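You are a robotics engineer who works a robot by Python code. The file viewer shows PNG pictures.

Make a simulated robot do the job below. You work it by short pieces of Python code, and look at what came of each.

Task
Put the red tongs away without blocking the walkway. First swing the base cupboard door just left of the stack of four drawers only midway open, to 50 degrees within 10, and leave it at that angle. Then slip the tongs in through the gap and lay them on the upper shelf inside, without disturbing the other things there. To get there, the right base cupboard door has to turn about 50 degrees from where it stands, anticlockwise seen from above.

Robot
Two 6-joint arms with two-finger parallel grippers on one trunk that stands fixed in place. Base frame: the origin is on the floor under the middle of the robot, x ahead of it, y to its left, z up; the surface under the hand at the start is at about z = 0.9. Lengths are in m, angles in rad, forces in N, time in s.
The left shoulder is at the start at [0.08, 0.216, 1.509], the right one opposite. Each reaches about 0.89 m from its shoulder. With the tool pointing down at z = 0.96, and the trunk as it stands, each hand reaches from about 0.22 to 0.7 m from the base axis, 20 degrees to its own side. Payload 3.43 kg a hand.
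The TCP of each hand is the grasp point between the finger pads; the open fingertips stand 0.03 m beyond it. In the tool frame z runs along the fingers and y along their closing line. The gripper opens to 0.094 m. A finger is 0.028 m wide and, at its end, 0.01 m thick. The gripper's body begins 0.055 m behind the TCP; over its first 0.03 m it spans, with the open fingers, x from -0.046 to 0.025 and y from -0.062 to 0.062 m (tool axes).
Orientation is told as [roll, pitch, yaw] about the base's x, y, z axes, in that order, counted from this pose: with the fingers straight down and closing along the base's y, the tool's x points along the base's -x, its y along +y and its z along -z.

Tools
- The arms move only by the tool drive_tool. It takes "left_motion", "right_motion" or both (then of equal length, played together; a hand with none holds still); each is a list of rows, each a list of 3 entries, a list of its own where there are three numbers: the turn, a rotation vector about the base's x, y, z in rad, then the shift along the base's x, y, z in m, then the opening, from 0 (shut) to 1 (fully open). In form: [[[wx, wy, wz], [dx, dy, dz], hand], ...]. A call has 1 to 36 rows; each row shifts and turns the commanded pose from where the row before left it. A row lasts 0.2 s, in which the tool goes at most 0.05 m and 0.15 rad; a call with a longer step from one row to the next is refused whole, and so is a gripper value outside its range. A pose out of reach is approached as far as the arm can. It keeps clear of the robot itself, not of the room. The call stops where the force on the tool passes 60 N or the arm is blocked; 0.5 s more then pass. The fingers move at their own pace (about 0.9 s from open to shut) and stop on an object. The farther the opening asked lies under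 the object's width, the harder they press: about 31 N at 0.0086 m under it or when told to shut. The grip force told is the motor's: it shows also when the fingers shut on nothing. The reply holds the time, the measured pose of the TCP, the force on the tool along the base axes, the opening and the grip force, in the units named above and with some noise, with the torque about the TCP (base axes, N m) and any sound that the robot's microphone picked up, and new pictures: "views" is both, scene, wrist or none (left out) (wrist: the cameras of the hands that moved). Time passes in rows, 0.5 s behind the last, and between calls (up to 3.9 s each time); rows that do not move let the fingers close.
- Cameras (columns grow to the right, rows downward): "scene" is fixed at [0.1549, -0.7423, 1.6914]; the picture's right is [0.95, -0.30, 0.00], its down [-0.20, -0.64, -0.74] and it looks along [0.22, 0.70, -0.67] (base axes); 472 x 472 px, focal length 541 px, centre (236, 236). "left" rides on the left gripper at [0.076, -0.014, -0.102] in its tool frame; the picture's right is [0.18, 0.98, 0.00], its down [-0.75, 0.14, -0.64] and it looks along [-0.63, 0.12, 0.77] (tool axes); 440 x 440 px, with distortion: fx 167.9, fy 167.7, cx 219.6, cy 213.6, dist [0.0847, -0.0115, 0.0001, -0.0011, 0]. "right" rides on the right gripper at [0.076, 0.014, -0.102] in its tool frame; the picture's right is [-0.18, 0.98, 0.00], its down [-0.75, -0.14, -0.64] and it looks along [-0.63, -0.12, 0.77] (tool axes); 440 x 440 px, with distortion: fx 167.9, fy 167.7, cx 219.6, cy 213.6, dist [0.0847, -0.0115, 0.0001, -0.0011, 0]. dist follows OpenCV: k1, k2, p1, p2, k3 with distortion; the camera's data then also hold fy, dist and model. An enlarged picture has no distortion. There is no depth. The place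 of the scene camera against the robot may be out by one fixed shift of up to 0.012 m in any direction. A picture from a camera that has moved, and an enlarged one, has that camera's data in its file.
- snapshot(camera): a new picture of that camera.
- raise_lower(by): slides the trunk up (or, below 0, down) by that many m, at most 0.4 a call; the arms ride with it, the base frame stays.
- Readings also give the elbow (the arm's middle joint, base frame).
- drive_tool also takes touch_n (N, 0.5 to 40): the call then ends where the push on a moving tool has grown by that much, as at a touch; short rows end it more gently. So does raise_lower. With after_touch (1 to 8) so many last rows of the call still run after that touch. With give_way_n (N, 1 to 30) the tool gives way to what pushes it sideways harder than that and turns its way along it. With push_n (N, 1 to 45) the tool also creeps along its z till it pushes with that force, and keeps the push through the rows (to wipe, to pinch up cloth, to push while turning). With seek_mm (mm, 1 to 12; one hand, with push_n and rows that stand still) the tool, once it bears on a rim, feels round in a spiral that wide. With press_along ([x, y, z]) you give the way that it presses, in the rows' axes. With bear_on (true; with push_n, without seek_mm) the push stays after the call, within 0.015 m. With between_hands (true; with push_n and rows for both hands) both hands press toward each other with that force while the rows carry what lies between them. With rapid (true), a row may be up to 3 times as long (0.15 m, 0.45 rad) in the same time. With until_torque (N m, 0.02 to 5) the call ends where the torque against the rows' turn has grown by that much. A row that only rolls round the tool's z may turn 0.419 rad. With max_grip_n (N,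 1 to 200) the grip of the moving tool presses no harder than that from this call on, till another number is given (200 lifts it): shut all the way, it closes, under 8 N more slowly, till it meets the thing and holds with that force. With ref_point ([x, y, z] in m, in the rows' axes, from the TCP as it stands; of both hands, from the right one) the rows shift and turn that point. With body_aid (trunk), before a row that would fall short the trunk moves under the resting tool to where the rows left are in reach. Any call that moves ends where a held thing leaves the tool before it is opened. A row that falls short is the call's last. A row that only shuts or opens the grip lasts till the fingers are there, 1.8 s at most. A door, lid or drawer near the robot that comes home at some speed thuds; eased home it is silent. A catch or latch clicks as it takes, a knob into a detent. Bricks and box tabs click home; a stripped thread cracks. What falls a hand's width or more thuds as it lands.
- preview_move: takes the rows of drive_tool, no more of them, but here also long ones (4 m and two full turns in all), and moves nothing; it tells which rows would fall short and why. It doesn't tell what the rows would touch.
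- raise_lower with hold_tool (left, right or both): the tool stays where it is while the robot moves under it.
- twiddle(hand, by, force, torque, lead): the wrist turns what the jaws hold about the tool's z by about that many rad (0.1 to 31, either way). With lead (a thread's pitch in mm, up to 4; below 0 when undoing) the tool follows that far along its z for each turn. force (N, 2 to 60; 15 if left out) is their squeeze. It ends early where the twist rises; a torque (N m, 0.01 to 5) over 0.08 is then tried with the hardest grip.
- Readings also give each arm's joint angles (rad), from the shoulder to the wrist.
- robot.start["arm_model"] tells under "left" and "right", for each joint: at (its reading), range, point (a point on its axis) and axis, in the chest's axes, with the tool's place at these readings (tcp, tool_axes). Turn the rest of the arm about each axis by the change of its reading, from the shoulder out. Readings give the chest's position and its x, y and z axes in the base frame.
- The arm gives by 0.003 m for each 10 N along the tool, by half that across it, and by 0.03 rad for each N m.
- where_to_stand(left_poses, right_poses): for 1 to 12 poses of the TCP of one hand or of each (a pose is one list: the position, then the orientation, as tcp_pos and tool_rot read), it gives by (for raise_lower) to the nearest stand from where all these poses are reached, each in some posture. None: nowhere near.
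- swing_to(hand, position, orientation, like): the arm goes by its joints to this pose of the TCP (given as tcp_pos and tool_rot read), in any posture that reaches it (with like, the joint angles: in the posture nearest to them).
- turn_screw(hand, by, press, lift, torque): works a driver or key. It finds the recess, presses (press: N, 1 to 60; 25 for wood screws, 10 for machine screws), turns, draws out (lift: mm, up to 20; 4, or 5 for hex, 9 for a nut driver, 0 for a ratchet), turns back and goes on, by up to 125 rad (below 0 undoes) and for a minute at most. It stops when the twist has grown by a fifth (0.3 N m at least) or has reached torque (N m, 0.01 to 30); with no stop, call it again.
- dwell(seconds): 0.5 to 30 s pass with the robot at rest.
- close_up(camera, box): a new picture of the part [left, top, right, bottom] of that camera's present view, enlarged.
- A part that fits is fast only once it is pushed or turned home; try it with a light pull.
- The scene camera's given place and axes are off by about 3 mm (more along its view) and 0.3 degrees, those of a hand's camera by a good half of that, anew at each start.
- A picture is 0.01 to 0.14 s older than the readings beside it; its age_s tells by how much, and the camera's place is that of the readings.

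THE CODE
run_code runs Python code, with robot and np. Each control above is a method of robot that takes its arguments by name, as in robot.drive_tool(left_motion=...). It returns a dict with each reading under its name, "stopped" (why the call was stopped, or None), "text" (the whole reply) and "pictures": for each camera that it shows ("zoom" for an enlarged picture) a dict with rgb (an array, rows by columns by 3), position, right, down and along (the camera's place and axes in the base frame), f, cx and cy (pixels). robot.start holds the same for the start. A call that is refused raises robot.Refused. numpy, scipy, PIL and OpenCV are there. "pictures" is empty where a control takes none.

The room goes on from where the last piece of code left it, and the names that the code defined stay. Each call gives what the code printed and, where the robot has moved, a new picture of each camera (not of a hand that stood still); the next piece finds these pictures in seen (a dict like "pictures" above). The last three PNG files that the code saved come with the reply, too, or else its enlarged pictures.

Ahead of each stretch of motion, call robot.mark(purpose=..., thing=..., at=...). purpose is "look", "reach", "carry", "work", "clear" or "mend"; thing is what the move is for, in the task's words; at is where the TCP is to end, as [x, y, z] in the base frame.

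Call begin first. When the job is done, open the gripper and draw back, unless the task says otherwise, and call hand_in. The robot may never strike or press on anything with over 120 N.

Request:
begin()

```text
The code runs in /workdir/runs/start0.
clock: 0.0
left_tcp_pos: [0.565, 0.1977, 1.0862]
left_tool_rot: [-0.001, 0.001, 0.0]
left_wrist_force: [-0.8, 0.1, 0.4]
left_wrist_torque: [-0.01, 0.03, 0.02]
left_gripper_width: 0.094
left_grasp_force: 0.1
left_joint angles: [-0.038, 0.417, 0.0, 1.585, 0.0, -2.002, 0.038]
left_elbow: [0.2592, 0.2102, 1.1928]
right_tcp_pos: [0.5992, -0.2585, 1.0855]
right_tool_rot: [0.0, 0.0, -0.001]
right_wrist_force: [0.3, 0.3, -0.4]
right_wrist_torque: [-0.03, -0.01, 0.0]
right_gripper_width: 0.0941
right_grasp_force: 0.2
right_joint angles: [0.084, 0.515, 0.0, 1.422, 0.0, -1.937, -0.084]
right_elbow: [0.2908, -0.2362, 1.2101]
trunk travel left (down, up): [-0.84, 0.0]
chest position: [0.0009, -0.0007, 1.5083]
chest axes: [[1.0, 0.0, -0.0003], [0.0, 1.0, 0.0], [0.0003, 0.0, 1.0]]
at 0 s; pictures: scene, right, left
```

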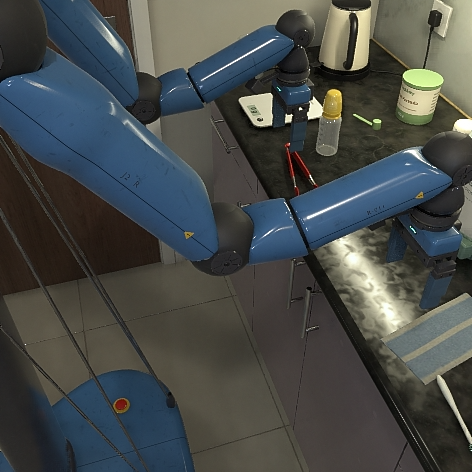

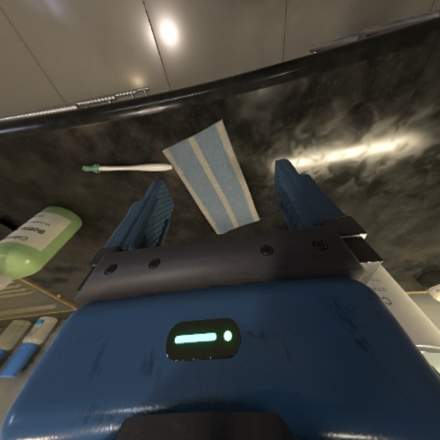

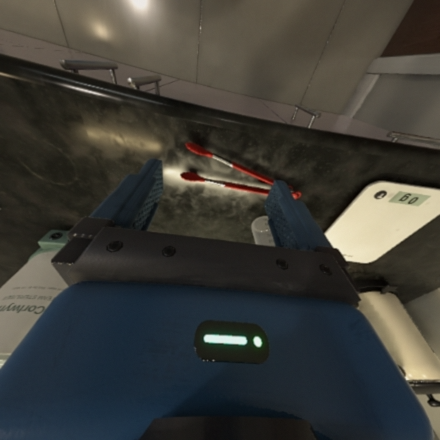

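```python
import json
from PIL import Image
s=robot.start
for k,v in s.items():
    if k not in('pictures',): print(k, v)
for k,p in s['pictures'].items():
    print(k,{a:b for a,b in p.items() if a!='rgb'})
r=robot.close_up(camera='scene',box=[200,200,472,472])
Image.fromarray(r['pictures']['zoom']['rgb']).save('a.png')
print({a:b for a,b in r['pictures']['zoom'].items() if a!='rgb'}, r['pictures']['zoom']['rgb'].shape)
r=robot.close_up(camera='scene',box=[180,60,380,260])
Image.fromarray(r['pictures']['zoom']['rgb']).save('b.png')
```

```text
stopped None
text clock: 0.0
left_tcp_pos: [0.565, 0.1977, 1.0862]
left_tool_rot: [-0.001, 0.001, 0.0]
left_wrist_force: [-0.8, 0.1, 0.4]
left_wrist_torque: [-0.01, 0.03, 0.02]
left_gripper_width: 0.094
left_grasp_force: 0.1
left_joint angles: [-0.038, 0.417, 0.0, 1.585, 0.0, -2.002, 0.038]
left_elbow: [0.2592, 0.2102, 1.1928]
right_tcp_pos: [0.5992, -0.2585, 1.0855]
right_tool_rot: [0.0, 0.0, -0.001]
right_wrist_force: [0.3, 0.3, -0.4]
right_wrist_torque: [-0.03, -0.01, 0.0]
right_gripper_width: 0.0941
right_grasp_force: 0.2
right_joint angles: [0.084, 0.515, 0.0, 1.422, 0.0, -1.937, -0.084]
right_elbow: [0.2908, -0.2362, 1.2101]
trunk travel left (down, up): [-0.84, 0.0]
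chest position: [0.0009, -0.0007, 1.5083]
chest axes: [[1.0, 0.0, -0.0003], [0.0, 1.0, 0.0], [0.0003, 0.0, 1.0]]
clock 0.0
left_tcp_pos [0.565, 0.1977, 1.0862]
left_tool_rot [-0.001, 0.001, 0.0]
left_wrist_force [-0.8, 0.1, 0.4]
left_wrist_torque [-0.01, 0.03, 0.02]
left_gripper_width 0.094
left_grasp_force 0.1
left_joint angles [-0.038, 0.417, 0.0, 1.585, 0.0, -2.002, 0.038]
left_elbow [0.2592, 0.2102, 1.1928]
right_tcp_pos [0.5992, -0.2585, 1.0855]
right_tool_rot [0.0, 0.0, -0.001]
right_wrist_force [0.3, 0.3, -0.4]
right_wrist_torque [-0.03, -0.01, 0.0]
right_gripper_width 0.0941
right_grasp_force 0.2
right_joint angles [0.084, 0.515, 0.0, 1.422, 0.0, -1.937, -0.084]
right_elbow [0.2908, -0.2362, 1.2101]
trunk travel left (down, up) [-0.84, 0.0]
chest position [0.0009, -0.0007, 1.5083]
chest axes [[1.0, 0.0, -0.0003], [0.0, 1.0, 0.0], [0.0003, 0.0, 1.0]]
arm_model {'left': {'at': [-0.03822, 0.41626, 0.0, 1.58493, 0.0, -2.00119, 0.03822], 'range': [[-1.8675, 1.8675], [-1.15192, 2.16421], [0.0, 0.0], [0.03491, 2.56563], [-2.86234, 2.86234], [-2.00713, 2.00713], [-3.00197, 3.00197]], 'point': [[0.0795, 0.2157, 0.1021], [0.0796, 0.2156, 0.0002], [0.1235, 0.214, -0.0992], [0.2599, 0.2087, -0.3162], [0.3677, 0.2046, -0.3074], [0.5637, 0.1971, -0.2173], [0.5637, 0.1971, -0.2873]], 'axis': [[-0.0003, 0.0, 1.0], [-0.0383, -0.9993, 0.0], [0.0, 0.0, 0.0], [-0.0383, -0.9993, 0.0], [-0.908, 0.0348, -0.4176], [-0.0383, -0.9993, 0.0], [-0.0003, 0.0, 1.0]], 'slides': [False, False, False, False, False, False, False], 'tcp': [0.5638, 0.1971, -0.4223], 'tool_axes': [[-1.0, 0.0, -0.0003], [0.0, 1.0, 0.0], [0.0003, 0.0, -1.0]]}, 'right': {'at': [0.0843, 0.51522, 0.0, 1.42297, 0.0, -1.93819, -0.0843], 'range': [[-1.8675, 1.8675], [-1.15192, 2.16421], [0.0, 0.0], [0.03491, 2.56563], [-2.86234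, 2.86234], [-2.00713, 2.00713], [-3.00197, 3.00197]], 'point': [[0.0795, -0.2156, 0.1021], [0.0796, -0.2156, 0.0002], [0.133, -0.2201, -0.0944], [0.2897, -0.2334, -0.2969], [0.3974, -0.2425, -0.2949], [0.5982, -0.2595, -0.2173], [0.5982, -0.2595, -0.2873]], 'axis': [[0.0003, 0.0, -1.0], [-0.0842, -0.9964, 0.0], [0.0, 0.0, 0.0], [-0.0842, -0.9964, 0.0], [0.9299, -0.0786, 0.3594], [-0.0843, -0.9964, 0.0001], [0.0003, -0.0001, -1.0]], 'slides': [False, False, False, False, False, False, False], 'tcp': [0.5983, -0.2595, -0.4223], 'tool_axes': [[-1.0, 0.0, -0.0003], [0.0, 1.0, -0.0001], [0.0003, -0.0001, -1.0]]}}
scene {'position': array([ 0.1549, -0.7423,  1.6914]), 'right': array([ 0.9538, -0.3004,  0.    ]), 'down': array([-0.2024, -0.6427, -0.7389]), 'along': array([ 0.222 ,  0.7047, -0.6738]), 'f': 540.6, 'cx': 236.0, 'cy': 236.0, 'age_s': 0.097}
right {'position': array([ 0.521 , -0.2449,  1.1879]), 'right': array([ 0.1841,  0.9829, -0.0011]), 'down': array([ 0.7538, -0.1404,  0.642 ]), 'along': array([ 0.6308, -0.1191, -0.7667]), 'f': 167.9, 'cx': 219.6, 'cy': 213.6, 'fy': 167.7, 'dist': array([ 0.0847, -0.0115,  0.0001, -0.0011,  0.    ]), 'model': 'radial', 'age_s': 0.102}
left {'position': array([0.4881, 0.1827, 1.187 ]), 'right': array([-0.1836,  0.983 , -0.0019]), 'down': array([0.7529, 0.1419, 0.6427]), 'along': array([ 0.632 ,  0.1165, -0.7662]), 'f': 167.9, 'cx': 219.6, 'cy': 213.6, 'fy': 167.7, 'dist': array([ 0.0847, -0.0115,  0.0001, -0.0011,  0.    ]), 'model': 'radial', 'age_s': 0.08}
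{'position': array([ 0.1549, -0.7423,  1.6914]), 'right': array([ 0.9538, -0.3004,  0.    ]), 'down': array([-0.2024, -0.6427, -0.7389]), 'along': array([ 0.222 ,  0.7047, -0.6738]), 'f': 938.2, 'cx': 62.5, 'cy': 62.5, 'age_s': 0.097} (472, 472, 3)
at 0 s; pictures: a.png, b.png
```

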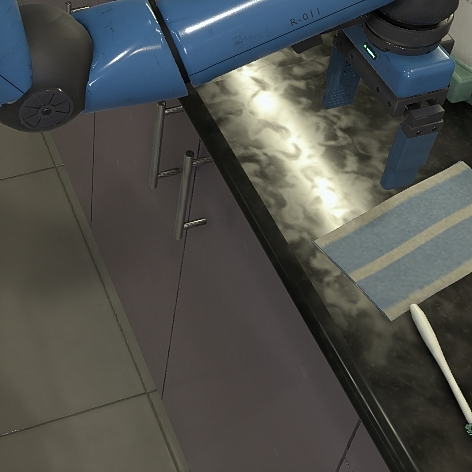

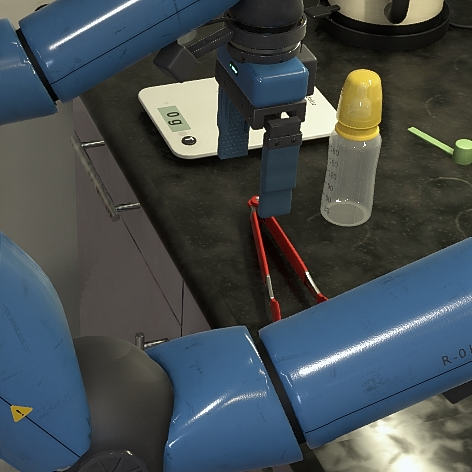

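```python
def zoom(cam,box,name,scale=2):
    r=robot.close_up(camera=cam,box=box)
    p=r['pictures']['zoom']
    im=Image.fromarray(p['rgb'])
    im=im.resize((im.width*scale,im.height*scale),Image.LANCZOS); im.save(name)
    q=dict(p); q['f']=p['f']*scale; q['cx']=(p['cx']+0.5)*scale-0.5; q['cy']=(p['cy']+0.5)*scale-0.5
    q['cx']=p['cx']*scale; q['cy']=p['cy']*scale
    q['rgb']=np.array(im)
    print(name,{a:b for a,b in q.items() if a!='rgb'}, q['rgb'].shape)
    return q
zr0=zoom('right',[0,0,440,440],'a.png')
zl0=zoom('left',[0,0,440,440],'b.png')
zs0=zoom('scene',[0,0,472,472],'c.png')
```

```text
a.png {'position': array([ 0.521 , -0.2449,  1.1879]), 'right': array([ 0.1841,  0.9829, -0.0011]), 'down': array([ 0.7538, -0.1404,  0.642 ]), 'along': array([ 0.6308, -0.1191, -0.7667]), 'f': 368.2, 'cx': 437.8, 'cy': 428.6, 'age_s': 0.102} (880, 880, 3)
b.png {'position': array([0.4881, 0.1827, 1.187 ]), 'right': array([-0.1836,  0.983 , -0.0019]), 'down': array([0.7529, 0.1419, 0.6427]), 'along': array([ 0.632 ,  0.1165, -0.7662]), 'f': 368.2, 'cx': 437.8, 'cy': 428.6, 'age_s': 0.08} (880, 880, 3)
c.png {'position': array([ 0.1549, -0.7423,  1.6914]), 'right': array([ 0.9538, -0.3004,  0.    ]), 'down': array([-0.2024, -0.6427, -0.7389]), 'along': array([ 0.222 ,  0.7047, -0.6738]), 'f': 1081.2, 'cx': 472.0, 'cy': 472.0, 'age_s': 0.097} (944, 944, 3)
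at 0 s; pictures: a.png, b.png, c.png
```

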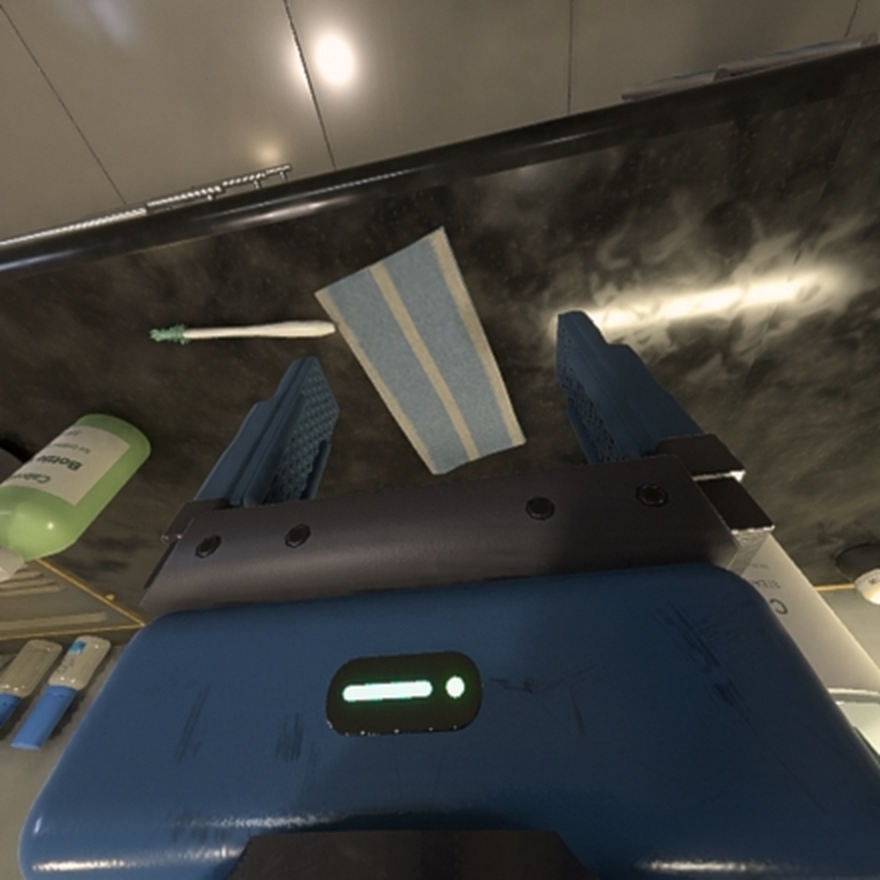

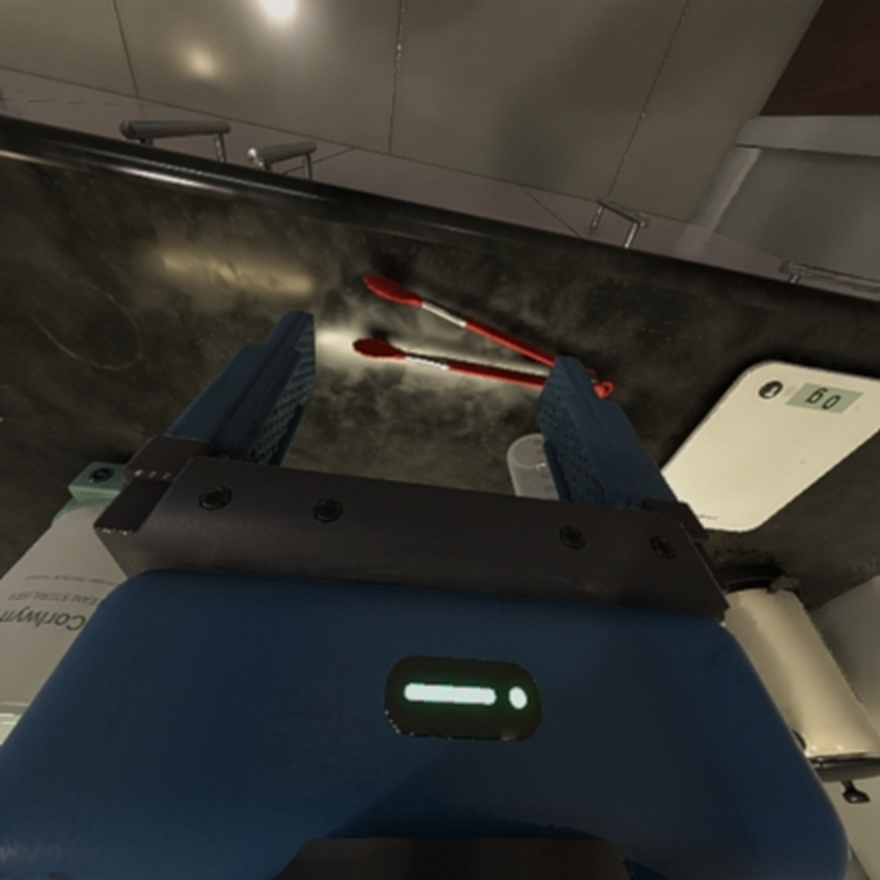

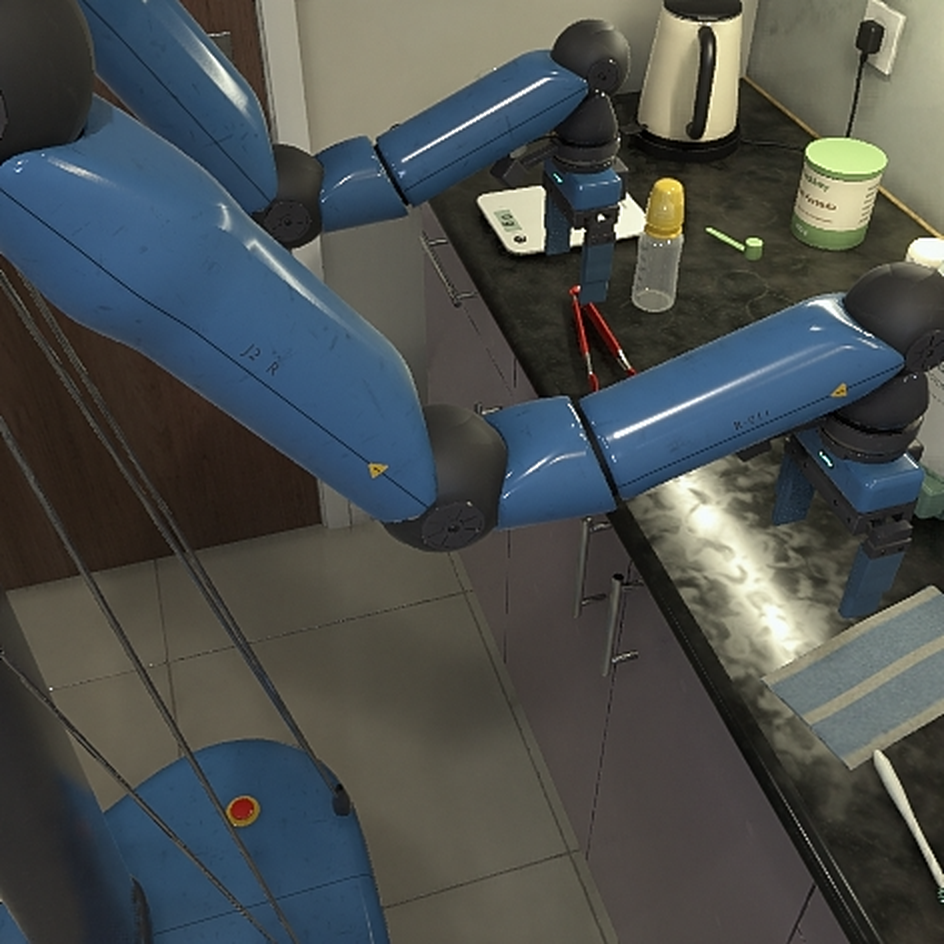

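```python
import cv2
np.set_printoptions(precision=4,suppress=True,linewidth=150)
def ray(p,u,v):
    if 'dist' in p and p.get('dist') is not None:
        K=np.array([[p['f'],0,p['cx']],[0,p.get('fy',p['f']),p['cy']],[0,0,1.]])
        xy=cv2.undistortPoints(np.array([[[u,v]]],float),K,np.array(p['dist'],float))[0,0]
    else: xy=np.array([(u-p['cx'])/p['f'],(v-p['cy'])/p['f']])
    d=p['along']+xy[0]*p['right']+xy[1]*p['down']
    return np.array(p['position'],float),d/np.linalg.norm(d)
def onplane(p,u,v,ax,val):
    o,d=ray(p,u,v); t=(val-o[ax])/d[ax]; return o+t*d
def tri(*rs):
    A=np.zeros((3,3));b=np.zeros(3)
    for o,d in rs:
        M=np.eye(3)-np.outer(d,d);A+=M;b+=M@o
    x=np.linalg.solve(A,b)
    return x,[float(np.linalg.norm(np.cross(x-o,d))) for o,d in rs]
def proj(p,X):
    X=np.atleast_2d(np.array(X,float))-p['position']
    c=np.stack([X@p['right'],X@p['down'],X@p['along']],1)
    if 'dist' in p:
        K=np.array([[p['f'],0,p['cx']],[0,p.get('fy',p['f']),p['cy']],[0,0,1.]])
        return cv2.projectPoints(c,np.zeros(3),np.zeros(3),K,np.array(p['dist'],float))[0][:,0]
    return np.stack([p['cx']+p['f']*c[:,0]/c[:,2],p['cy']+p['f']*c[:,1]/c[:,2]],1)
zs1=zoom('scene',[270,245,370,345],'a.png')
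zl1=zoom('left',[40,30,180,170],'b.png')
zs2=zoom('scene',[270,300,442,472],'c.png')
```

```text
a.png {'position': array([ 0.1549, -0.7423,  1.6914]), 'right': array([ 0.9538, -0.3004,  0.    ]), 'down': array([-0.2024, -0.6427, -0.7389]), 'along': array([ 0.222 ,  0.7047, -0.6738]), 'f': 5103.6, 'cx': -321.0, 'cy': -85.0, 'age_s': 0.097} (944, 944, 3)
b.png {'position': array([0.4881, 0.1827, 1.187 ]), 'right': array([-0.1836,  0.983 , -0.0019]), 'down': array([0.7529, 0.1419, 0.6427]), 'along': array([ 0.632 ,  0.1165, -0.7662]), 'f': 1136.6, 'cx': 1127.0, 'cy': 1154.4, 'age_s': 0.08} (880, 880, 3)
c.png {'position': array([ 0.1549, -0.7423,  1.6914]), 'right': array([ 0.9538, -0.3004,  0.    ]), 'down': array([-0.2024, -0.6427, -0.7389]), 'along': array([ 0.222 ,  0.7047, -0.6738]), 'f': 2967.2, 'cx': -186.6, 'cy': -351.2, 'age_s': 0.097} (944, 944, 3)
at 0 s; pictures: a.png, b.png, c.png
```

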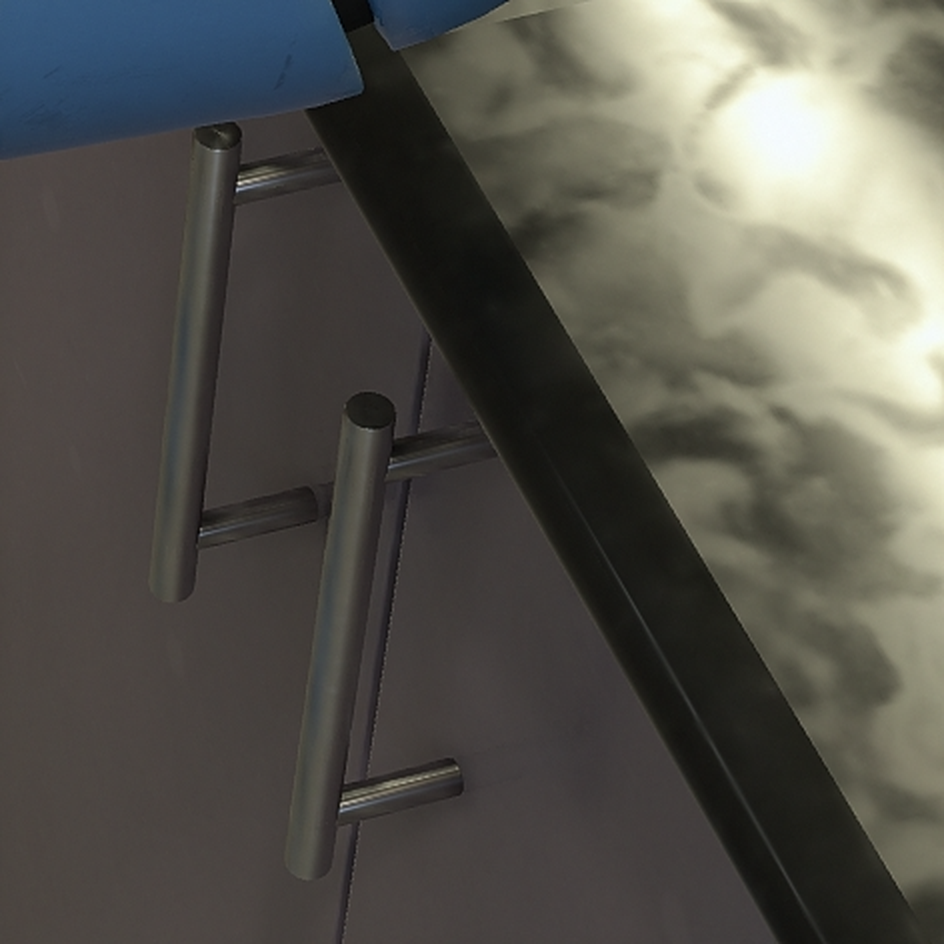

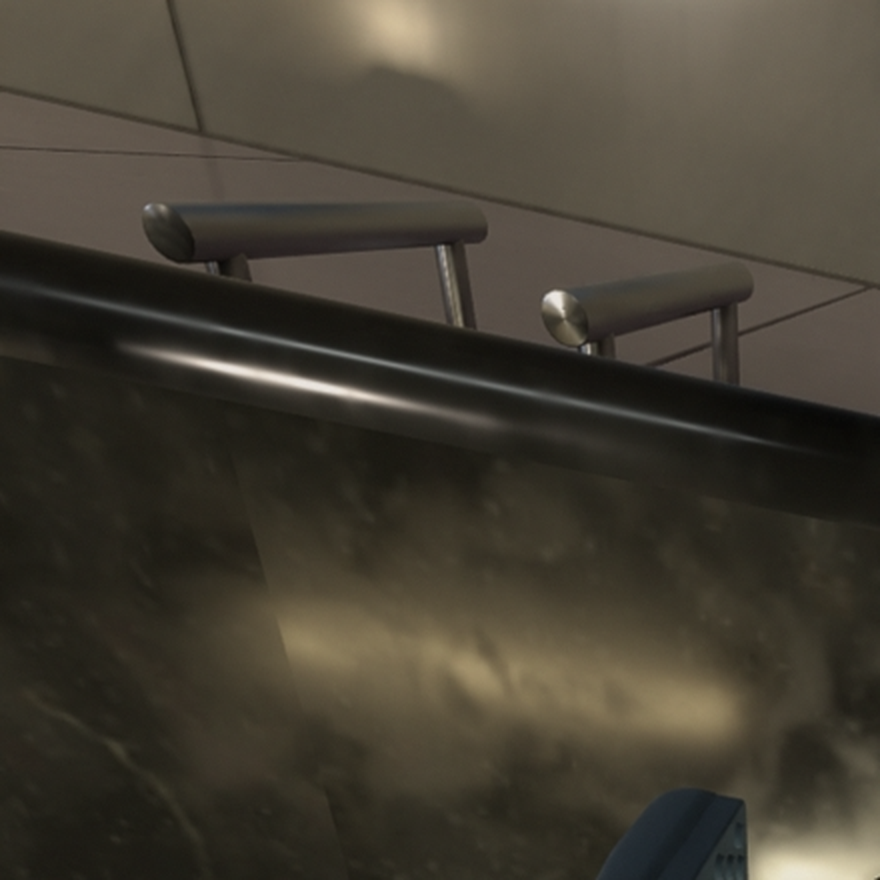

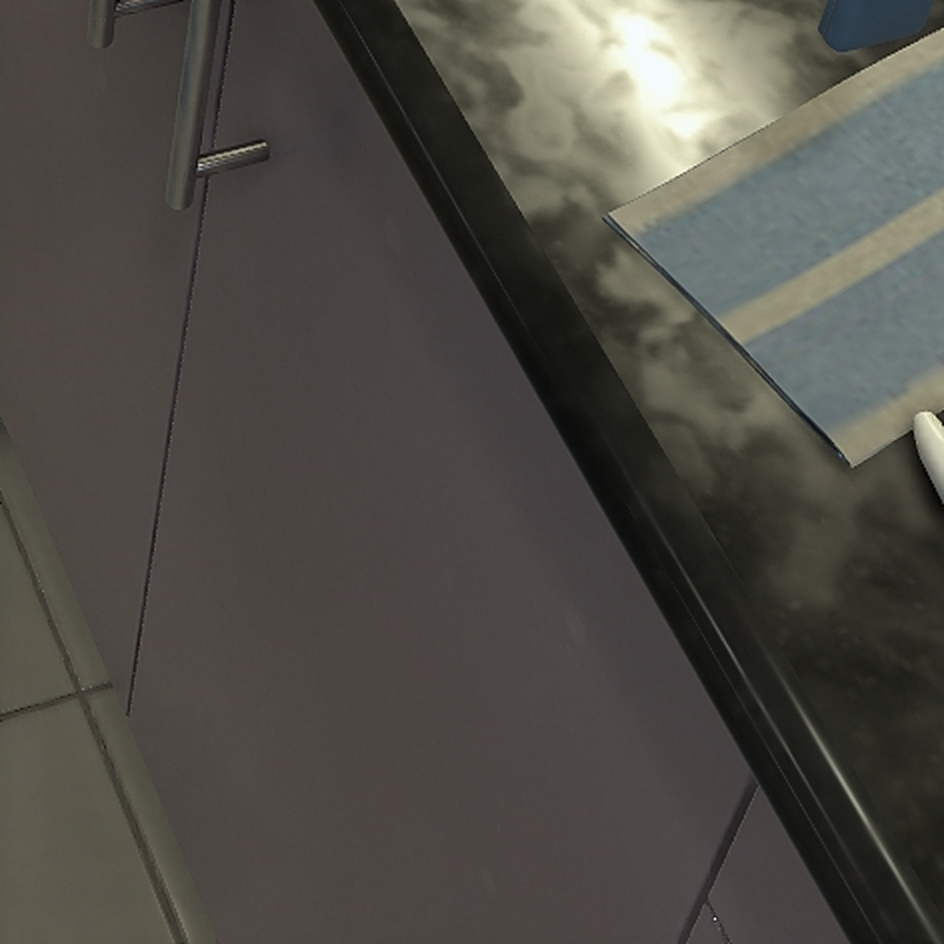

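```python
print('R handle top',tri(ray(zs1,370,410),ray(zl1,167,232)))
print('R handle bot',tri(ray(zs1,308,863),ray(zl1,472,222)))
print('L handle top',tri(ray(zs1,217,135),ray(zl1,565,318)))
print('L handle bot',tri(ray(zs1,171,588),ray(zl1,735,282)))
for x in (0.44,0.45,0.46,0.47):
    print(x,'post base',onplane(zs1,455,777,0,x),'seam',onplane(zs2,130,714,0,x),onplane(zs2,232,5,0,x),'hinge seam',onplane(zs2,754,785,0,x),onplane(zs2,686,940,0,x),onplane(zs2,706,902,0,x))
print('counter top edge',onplane(zs2,400,0,2,0.9),onplane(zs2,943,860,2,0.9),onplane(zl1,0,360,2,0.9),onplane(zl1,879,525,2,0.9))
print('towel corners',tri(ray(zs2,607,213),ray(zr0,442,228)),tri(ray(zs2,852,465),ray(zr0,316,293)))
zs3=zoom('scene',[270,130,340,200],'a.png')
zl2=zoom('left',[165,100,315,250],'b.png')
zr1=zoom('right',[0,0,180,180],'c.png')
```

```text
R handle top (array([ 0.5373, -0.0473,  0.8303]), [0.0004353253865139171, 0.00043532538651375386])
R handle bot (array([ 0.5373, -0.0471,  0.6631]), [0.00046666253532649056, 0.0004666625353265734])
L handle top (array([0.5374, 0.0457, 0.8297]), [0.000652387003220054, 0.0006523870032203351])
L handle bot (array([0.5372, 0.0449, 0.6641]), [0.0003274362956017488, 0.0003274362956019439])
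0.44 post base [ 0.44   -0.2708  1.0073] seam [ 0.44   -0.2406  0.6252] [ 0.44   -0.2402  1.0371] hinge seam [ 0.44   -0.5105  1.081 ] [ 0.44   -0.5107  1.0067] [ 0.44   -0.5114  1.0276]
0.45 post base [ 0.45   -0.2542  0.9833] seam [ 0.45   -0.223   0.5878] [ 0.45   -0.2226  1.0142] hinge seam [ 0.45   -0.5023  1.0596] [ 0.45   -0.5026  0.9826] [ 0.45   -0.5033  1.0043]
0.46 post base [ 0.46   -0.2377  0.9594] seam [ 0.46   -0.2054  0.5504] [ 0.46   -0.205   0.9912] hinge seam [ 0.46   -0.4942  1.0382] [ 0.46   -0.4944  0.9586] [ 0.46   -0.4952  0.9811]
0.47 post base [ 0.47   -0.2212  0.9354] seam [ 0.47   -0.1878  0.513 ] [ 0.47   -0.1874  0.9683] hinge seam [ 0.47   -0.4861  1.0167] [ 0.47   -0.4863  0.9346] [ 0.47   -0.4871  0.9578]
counter top edge [ 0.5568 -0.1505  0.9   ] [ 0.5626 -0.4762  0.9   ] [ 0.5562 -0.0437  0.9   ] [0.5534 0.1375 0.9   ]
towel corners (array([ 0.5797, -0.2537,  0.9   ]), [0.001543419826131859, 0.0015434198261316998]) (array([ 0.6068, -0.3592,  0.8969]), [0.001038193958909844, 0.0010381939589096955])
a.png {'position': array([ 0.1549, -0.7423,  1.6914]), 'right': array([ 0.9538, -0.3004,  0.    ]), 'down': array([-0.2024, -0.6427, -0.7389]), 'along': array([ 0.222 ,  0.7047, -0.6738]), 'f': 7290.8, 'cx': -458.6, 'cy': 1429.4, 'age_s': 0.097} (944, 944, 3)
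b.png {'position': array([0.4881, 0.1827, 1.187 ]), 'right': array([-0.1836,  0.983 , -0.0019]), 'down': array([0.7529, 0.1419, 0.6427]), 'along': array([ 0.632 ,  0.1165, -0.7662]), 'f': 1006.2, 'cx': 322.6, 'cy': 660.4, 'age_s': 0.08} (880, 880, 3)
c.png {'position': array([ 0.521 , -0.2449,  1.1879]), 'right': array([ 0.1841,  0.9829, -0.0011]), 'down': array([ 0.7538, -0.1404,  0.642 ]), 'along': array([ 0.6308, -0.1191, -0.7667]), 'f': 898.2, 'cx': 1068.8, 'cy': 1043.6, 'age_s': 0.102} (880, 880, 3)
at 0 s; pictures: a.png, b.png, c.png
```

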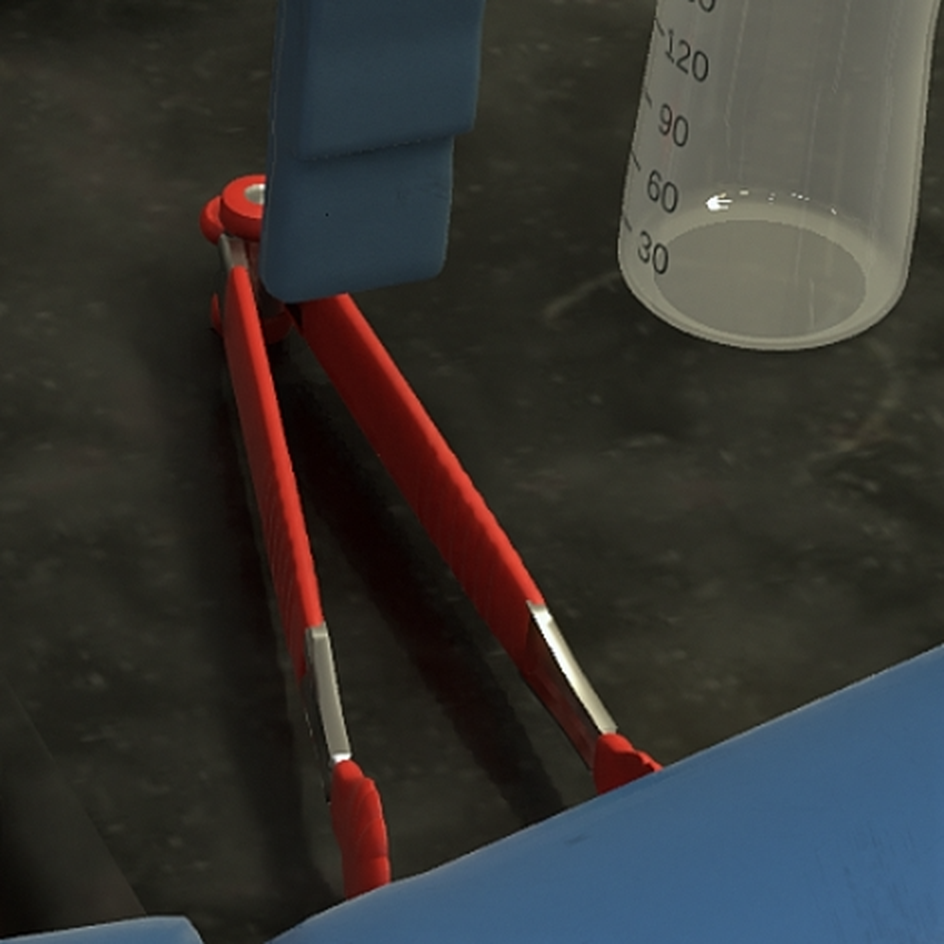

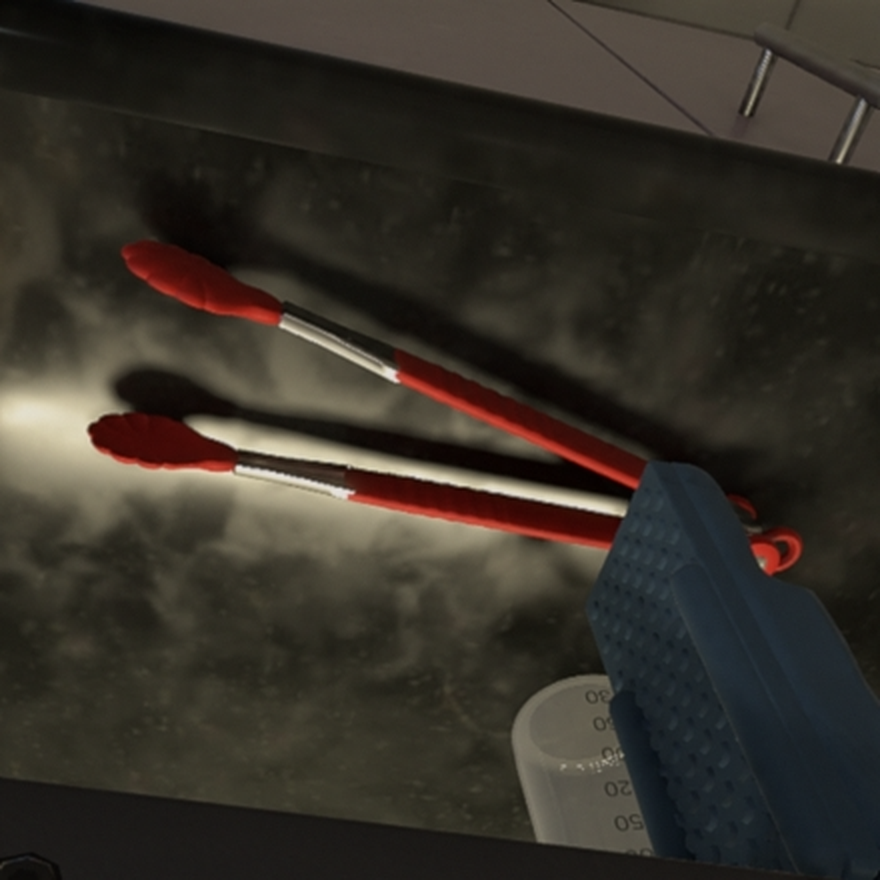

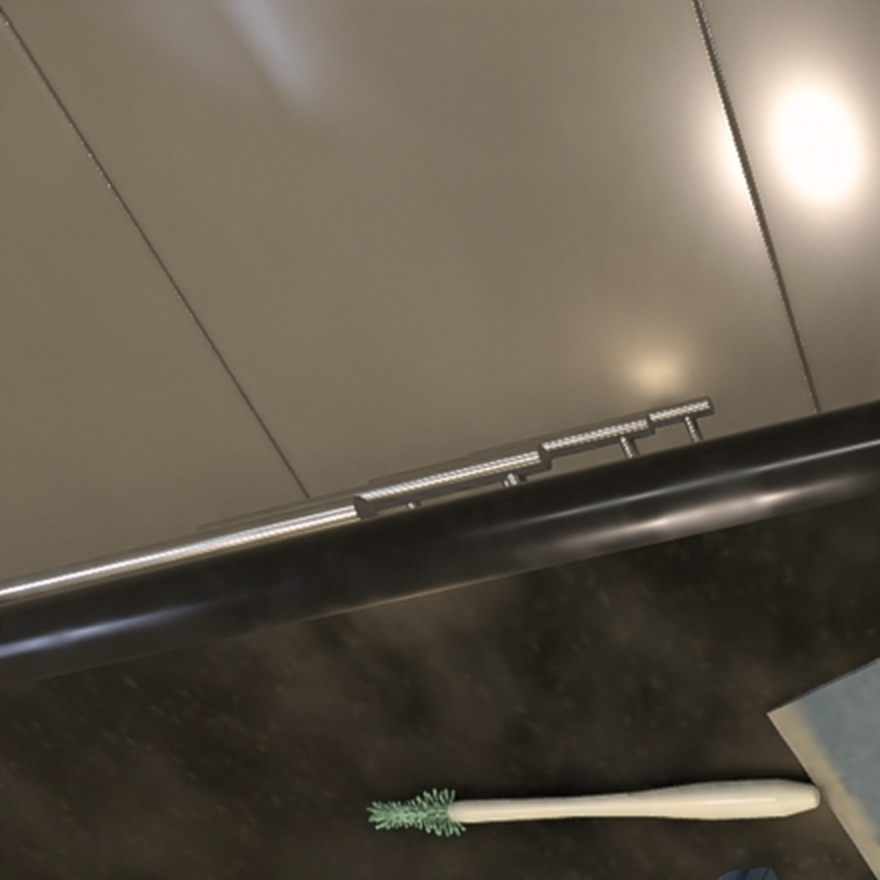

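```python
pb=onplane(zs1,455,777,1,-0.0472);print('post base',pb)
print('post base L',onplane(zs1,310,503,1,0.0453))
for x in (pb[0],):
    print(x,'seam',onplane(zs2,130,714,0,x),onplane(zs2,232,5,0,x),'hinge seam',onplane(zs2,754,785,0,x),onplane(zs2,686,940,0,x),onplane(zs2,706,902,0,x))
    print('left seam',onplane(zs0,507,660,0,x),onplane(zs0,508,540,0,x),onplane(zs0,516,370,0,x))
print('posts',onplane(zs1,390,462,1,-0.0472),onplane(zs1,340,807,1,-0.0472))
print('tongs')
print(tri(ray(zs3,317,627),ray(zl2,399,377)))
print(tri(ray(zs3,342,760),ray(zl2,281,322)))
print(tri(ray(zs3,538,603),ray(zl2,352,494)))
print(tri(ray(zs3,607,733),ray(zl2,236,469)))
print('pivot',tri(ray(zs3,260,194),ray(zl2,758,563)))
for z in (0.9,0.915,0.93):
    print(z,onplane(zl2,123,252,2,z),onplane(zl2,88,432,2,z),onplane(zl2,802,548,2,z))
print('bottle',onplane(zs3,765,280,2,0.9),onplane(zs3,620,255,2,0.905),onplane(zs3,910,275,2,0.905))
print('base front',onplane(zs0,340,790,2,0.2),onplane(zs0,340,790,2,0.3),onplane(zs0,385,940,2,0.2),onplane(zs0,385,940,2,0.3))
```

```text
post base [ 0.5752 -0.0472  0.683 ]
post base L [0.575  0.0453 0.6843]
0.5751877784050078 seam [ 0.5752 -0.0026  0.1197] [ 0.5752 -0.0021  0.7269] hinge seam [ 0.5752 -0.4005  0.7915] [ 0.5752 -0.4009  0.682 ] [ 0.5752 -0.402   0.7129]
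left seam [0.5752 0.3837 0.1424] [0.5752 0.3986 0.4354] [0.5752 0.3885 0.7843]
posts [ 0.5448 -0.0472  0.8102] [ 0.5444 -0.0472  0.683 ]
tongs
(array([0.6037, 0.2252, 0.9201]), [0.0011343838964177767, 0.0011343838964178554])
(array([0.5948, 0.1903, 0.9178]), [0.0008021241457564651, 0.0008021241457565697])
(array([0.6438, 0.22  , 0.9197]), [0.001646570173014959, 0.0016465701730146816])
(array([0.6425, 0.1841, 0.9171]), [0.0009451092308101539, 0.0009451092308098348])
pivot (array([0.6406, 0.3486, 0.9273]), [0.0019268126588579686, 0.0019268126588579029])
0.9 [0.5895 0.1447 0.9   ] [0.6467 0.1371 0.9   ] [0.6456 0.3774 0.9   ]
0.915 [0.5842 0.1466 0.915 ] [0.6384 0.1395 0.915 ] [0.6374 0.3672 0.915 ]
0.93 [0.5789 0.1486 0.93  ] [0.6302 0.1419 0.93  ] [0.6292 0.357  0.93  ]
bottle [0.7428 0.3307 0.9   ] [0.7158 0.3404 0.905 ] [0.7666 0.3171 0.905 ]
base front [0.2319 0.1821 0.2   ] [0.2268 0.1201 0.3   ] [ 0.2414 -0.0659  0.2   ] [ 0.2356 -0.1112  0.3   ]
at 0 s; pictures: none, as the robot has not moved
```

```python
from scipy.spatial.transform import Rotation as Rot, Slerp
from scipy.optimize import least_squares
AM=robot.start['arm_model']
R0=np.diag([-1.,1,-1])
def rpy2R(r): return Rot.from_euler('xyz',r).as_matrix()@R0
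def R2rpy(R): return Rot.from_matrix(R@R0.T).as_euler('xyz')
def toolR(az,down):  # degrees; camera beneath
    return rpy2R([0,-np.radians(90-down),np.radians(az)])
def fk(h,q,zs):
    m=AM[h];R=np.eye(3);t=np.zeros(3);pts=[]
    for i in range(7):
        p=np.array(m['point'][i]);a=np.array(m['axis'][i])
        pts.append(R@p+t)
        if np.linalg.norm(a)>0.5:
            Ri=Rot.from_rotvec(a/np.linalg.norm(a)*(q[i]-m['at'][i])).as_matrix()
            t=t+R@(p-Ri@p);R=R@Ri
    c=np.array([0.0009,0,zs])
    return R@np.array(m['tcp'])+t+c,R@np.array(m['tool_axes']).T,np.array(pts)+c
IDX=[0,1,3,4,5,6]
def ik(h,P,R,zs,q0):
    rg=np.array(AM[h]['range'])[IDX]
    def full(x):
        q=np.zeros(7);q[IDX]=x;return q
    def f(x):
        p,r,_=fk(h,full(x),zs)
        return np.r_[p-P,0.2*Rot.from_matrix(r@R.T).as_rotvec()]
    x0=np.clip(np.array(q0)[IDX],rg[:,0]+1e-4,rg[:,1]-1e-4)
    s=least_squares(f,x0,bounds=(rg[:,0],rg[:,1]),xtol=1e-6,ftol=1e-8)
    return full(s.x),np.linalg.norm(s.fun)
qL0=np.array(robot.start['left_joint angles']);qR0=np.array(robot.start['right_joint angles'])
print(fk('right',qR0,1.5083)[0])
HINGE=np.array([0.584,-0.40,0]);BAR=np.array([0.5373,-0.0472,0.755])
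def Rz(d): return Rot.from_euler('z',d,degrees=True).as_matrix()
for zs,down,az0 in [(1.33,40,0),(1.28,40,0),(1.25,40,0),(1.25,35,0),(1.2,30,0),(1.28,40,15)]:
    print('zs',zs,'down',down,'az',az0)
    q=qR0.copy()
    for a in (0,10,20,30,40,50):
        R=toolR(az0+a,down);P=HINGE+Rz(a)@(BAR-HINGE)-0.01*R[:,2]
        q,e=ik('right',P,R,zs,q);print('  ',a,q[IDX].round(2),round(e,4),fk('right',q,zs)[2][3].round(2),fk('right',q,zs)[2][5].round(2))
for zs in (1.36,1.33,1.28,1.25,1.2):
    for az,P in((-98,[0.63,0.285,0.935]),(82,[0.625,0.245,0.935])):
        for dz in (0,0.06):
            q0=qL0.copy();q0[6]=np.radians(az)
            q,e=ik('left',np.array(P)+[0,0,dz],toolR(az,48),zs,q0);print(zs,az,dz,q[IDX].round(2),round(e,4),fk('left',q,zs)[2][3].round(2))
za=zoom('scene',[230,50,340,160],'a.png')
zb=zoom('scene',[0,240,232,472],'b.png')
zc=zoom('scene',[342,180,472,310],'c.png')
```

```text
[ 0.5992 -0.2593  1.0856]
zs 1.33 down 40 az 0
   0 [-0.52 -0.03  1.48 -0.6  -0.75  0.82] 0.0 [ 0.1  -0.2   0.97] [ 0.37 -0.05  0.89]
   10 [-0.5  -0.22  1.67 -0.41 -0.64  0.55] 0.0 [ 0.04 -0.24  0.97] [ 0.31 -0.09  0.89]
   20 [-0.39 -0.4   1.81 -0.06 -0.53  0.07] 0.0 [-0.02 -0.26  0.98] [ 0.26 -0.14  0.89]
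   30 [-0.11 -0.54  1.89  0.59 -0.6  -0.78] 0.0 [-0.07 -0.23  1.  ] [ 0.22 -0.2   0.89]
   40 [ 0.41 -0.6   1.91  0.91 -1.06 -1.48] 0.0 [-0.08 -0.15  1.01] [ 0.2  -0.27  0.89]
   50 [ 0.89 -0.52  1.88  0.85 -1.57 -1.86] 0.0 [-0.01 -0.1   1.  ] [ 0.18 -0.34  0.89]
zs 1.28 down 40 az 0
   0 [-0.52 -0.05  1.67 -0.52 -0.88  0.7 ] 0.0 [ 0.1  -0.21  0.92] [ 0.37 -0.05  0.89]
   10 [-0.5  -0.25  1.85 -0.35 -0.79  0.46] 0.0 [ 0.03 -0.24  0.92] [ 0.31 -0.09  0.89]
   20 [-0.39 -0.43  1.99 -0.04 -0.68  0.06] 0.0 [-0.03 -0.26  0.94] [ 0.26 -0.14  0.89]
   30 [-0.11 -0.58  2.07  0.49 -0.72 -0.66] 0.0 [-0.09 -0.23  0.96] [ 0.22 -0.2   0.89]
   40 [ 0.41 -0.64  2.09  0.85 -1.14 -1.35] 0.0 [-0.09 -0.14  0.97] [ 0.2  -0.27  0.89]
   50 [ 0.89 -0.56  2.06  0.86 -1.67 -1.75] 0.0 [-0.02 -0.09  0.95] [ 0.18 -0.34  0.89]
zs 1.25 down 40 az 0
   0 [-0.52 -0.05  1.76 -0.48 -0.97  0.65] 0.0 [ 0.1  -0.21  0.89] [ 0.37 -0.05  0.89]
   10 [-0.5  -0.25  1.95 -0.32 -0.88  0.42] 0.0 [ 0.03 -0.24  0.89] [ 0.31 -0.09  0.89]
   20 [-0.39 -0.44  2.08 -0.04 -0.77  0.05] 0.0 [-0.03 -0.26  0.91] [ 0.26 -0.14  0.89]
   30 [-0.11 -0.6   2.17  0.45 -0.8  -0.6 ] 0.0 [-0.09 -0.23  0.93] [ 0.22 -0.2   0.89]
   40 [ 0.41 -0.65  2.19  0.83 -1.2  -1.29] 0.0 [-0.09 -0.14  0.94] [ 0.2  -0.27  0.89]
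   50 [ 0.89 -0.57  2.16  0.87 -1.73 -1.68] 0.0 [-0.02 -0.09  0.92] [ 0.18 -0.34  0.89]
zs 1.25 down 35 az 0
   0 [-0.54 -0.08  1.74 -0.59 -0.87  0.74] 0.0 [ 0.09 -0.21  0.89] [ 0.36 -0.05  0.88]
   10 [-0.51 -0.28  1.92 -0.4  -0.75  0.5 ] 0.0 [ 0.02 -0.25  0.89] [ 0.3  -0.09  0.88]
   20 [-0.39 -0.47  2.06 -0.05 -0.63  0.07] 0.0 [-0.04 -0.27  0.91] [ 0.25 -0.14  0.88]
   30 [-0.07 -0.62  2.13  0.59 -0.69 -0.75] 0.0 [-0.1  -0.23  0.93] [ 0.21 -0.21  0.88]
   40 [ 0.5  -0.66  2.15  0.95 -1.22 -1.42] 0.0 [-0.09 -0.12  0.94] [ 0.19 -0.27  0.88]
   50 [ 0.96 -0.56  2.1   0.94 -1.77 -1.74] 0.0 [-0.01 -0.08  0.92] [ 0.17 -0.34  0.88]
zs 1.2 down 30 az 0
   0 [-0.56 -0.1   1.87 -0.62 -0.9   0.72] 0.0 [ 0.08 -0.22  0.84] [ 0.35 -0.05  0.86]
   10 [-0.52 -0.31  2.05 -0.44 -0.78  0.5 ] 0.0 [ 0.02 -0.25  0.84] [ 0.29 -0.09  0.86]
   20 [-0.39 -0.5   2.18 -0.06 -0.63  0.07] 0.0 [-0.05 -0.27  0.86] [ 0.24 -0.15  0.86]
   30 [-0.04 -0.66  2.26  0.66 -0.72 -0.79] 0.0 [-0.11 -0.22  0.89] [ 0.21 -0.21  0.86]
   40 [ 0.58 -0.69  2.27  1.03 -1.32 -1.41] 0.0 [-0.09 -0.11  0.9 ] [ 0.18 -0.28  0.86]
   50 [ 1.02 -0.56  2.21  1.05 -1.89 -1.66] 0.0 [-0.   -0.08  0.87] [ 0.16 -0.35  0.86]
zs 1.28 down 40 az 15
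   0 [-0.4  -0.09  1.71 -0.15 -0.75  0.2 ] 0.0 [ 0.08 -0.21  0.92] [ 0.38 -0.09  0.89]
   10 [-0.33 -0.26  1.86  0.12 -0.74 -0.15] 0.0 [ 0.03 -0.23  0.92] [ 0.33 -0.13  0.89]
   20 [-0.18 -0.41  1.97  0.47 -0.79 -0.63] 0.0 [-0.03 -0.24  0.93] [ 0.28 -0.18  0.89]
   30 [ 0.11 -0.51  2.03  0.77 -1.04 -1.13] 0.0 [-0.06 -0.2   0.95] [ 0.25 -0.23  0.89]
   40 [ 0.49 -0.52  2.04  0.87 -1.45 -1.54] 0.0 [-0.05 -0.15  0.95] [ 0.23 -0.29  0.89]
   50 [ 0.82 -0.44  1.99  0.83 -1.85 -1.84] 0.0 [-0.   -0.13  0.94] [ 0.21 -0.36  0.89]
1.36 -98 0 [ 0.35  0.81  0.71  0.66 -1.85 -1.97] 0.0 [0.35 0.31 1.14]
1.36 -98 0.06 [ 0.35  0.8   0.93  0.71 -2.01 -1.84] 0.001 [0.35 0.31 1.13]
1.36 82 0 [-0.2   0.54  1.21 -0.74 -1.74  1.5 ] 0.0 [0.29 0.17 1.07]
1.36 82 0.06 [-0.2   0.56  1.35 -0.77 -1.87  1.37] 0.0 [0.3  0.17 1.07]
1.33 -98 0 [ 0.35  0.8   0.84  0.69 -1.94 -1.9 ] 0.0 [0.35 0.31 1.1 ]
1.33 -98 0.06 [ 0.35  0.82  0.95  0.75 -2.01 -1.8 ] 0.0166 [0.35 0.31 1.11]
1.33 82 0 [-0.2   0.55  1.29 -0.76 -1.81  1.43] 0.0 [0.3  0.17 1.04]
1.33 82 0.06 [-0.2   0.59  1.41 -0.79 -1.92  1.32] 0.0 [0.31 0.17 1.05]
1.28 -98 0 [ 0.35  0.82  0.94  0.74 -2.01 -1.81] 0.0115 [0.35 0.31 1.06]
1.28 -98 0.06 [ 0.35  0.84  1.04  0.82 -2.01 -1.7 ] 0.04 [0.36 0.32 1.06]
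1.28 82 0 [-0.2   0.58  1.39 -0.79 -1.9   1.34] 0.0 [0.31 0.17 1.  ]
1.28 82 0.06 [-0.2   0.64  1.48 -0.83 -2.01  1.22] 0.0005 [0.32 0.17 1.01]
1.25 -98 0 [ 0.35  0.83  0.97  0.77 -2.01 -1.77] 0.0264 [0.36 0.32 1.03]
1.25 -98 0.06 [ 0.36  0.83  1.13  0.88 -2.01 -1.63] 0.052 [0.35 0.32 1.03]
1.25 82 0 [-0.2   0.61  1.44 -0.81 -1.96  1.28] 0.0 [0.31 0.17 0.97]
1.25 82 0.06 [-0.2   0.66  1.53 -0.87 -2.01  1.16] 0.011 [0.33 0.16 0.99]
1.2 -98 0 [ 0.36  0.83  1.1   0.86 -2.01 -1.65] 0.0482 [0.36 0.32 0.98]
1.2 -98 0.06 [ 0.37  0.84  1.25  0.97 -2.01 -1.5 ] 0.0686 [0.35 0.32 0.99]
1.2 82 0 [-0.2   0.65  1.51 -0.85 -2.01  1.18] 0.0076 [0.32 0.17 0.93]
1.2 82 0.06 [-0.21  0.7   1.58 -0.93 -2.01  1.07] 0.0266 [0.34 0.16 0.95]
a.png {'position': array([ 0.1549, -0.7423,  1.6914]), 'right': array([ 0.9538, -0.3004,  0.    ]), 'down': array([-0.2024, -0.6427, -0.7389]), 'along': array([ 0.222 ,  0.7047, -0.6738]), 'f': 4639.6, 'cx': 51.4, 'cy': 1596.2, 'age_s': 0.097} (944, 944, 3)
b.png {'position': array([ 0.1549, -0.7423,  1.6914]), 'right': array([ 0.9538, -0.3004,  0.    ]), 'down': array([-0.2024, -0.6427, -0.7389]), 'along': array([ 0.222 ,  0.7047, -0.6738]), 'f': 2199.8, 'cx': 960.2, 'cy': -16.2, 'age_s': 0.097} (944, 944, 3)
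c.png {'position': array([ 0.1549, -0.7423,  1.6914]), 'right': array([ 0.9538, -0.3004,  0.    ]), 'down': array([-0.2024, -0.6427, -0.7389]), 'along': array([ 0.222 ,  0.7047, -0.6738]), 'f': 3925.8, 'cx': -769.8, 'cy': 406.6, 'age_s': 0.097} (944, 944, 3)
at 0 s; pictures: a.png, b.png, c.png
```

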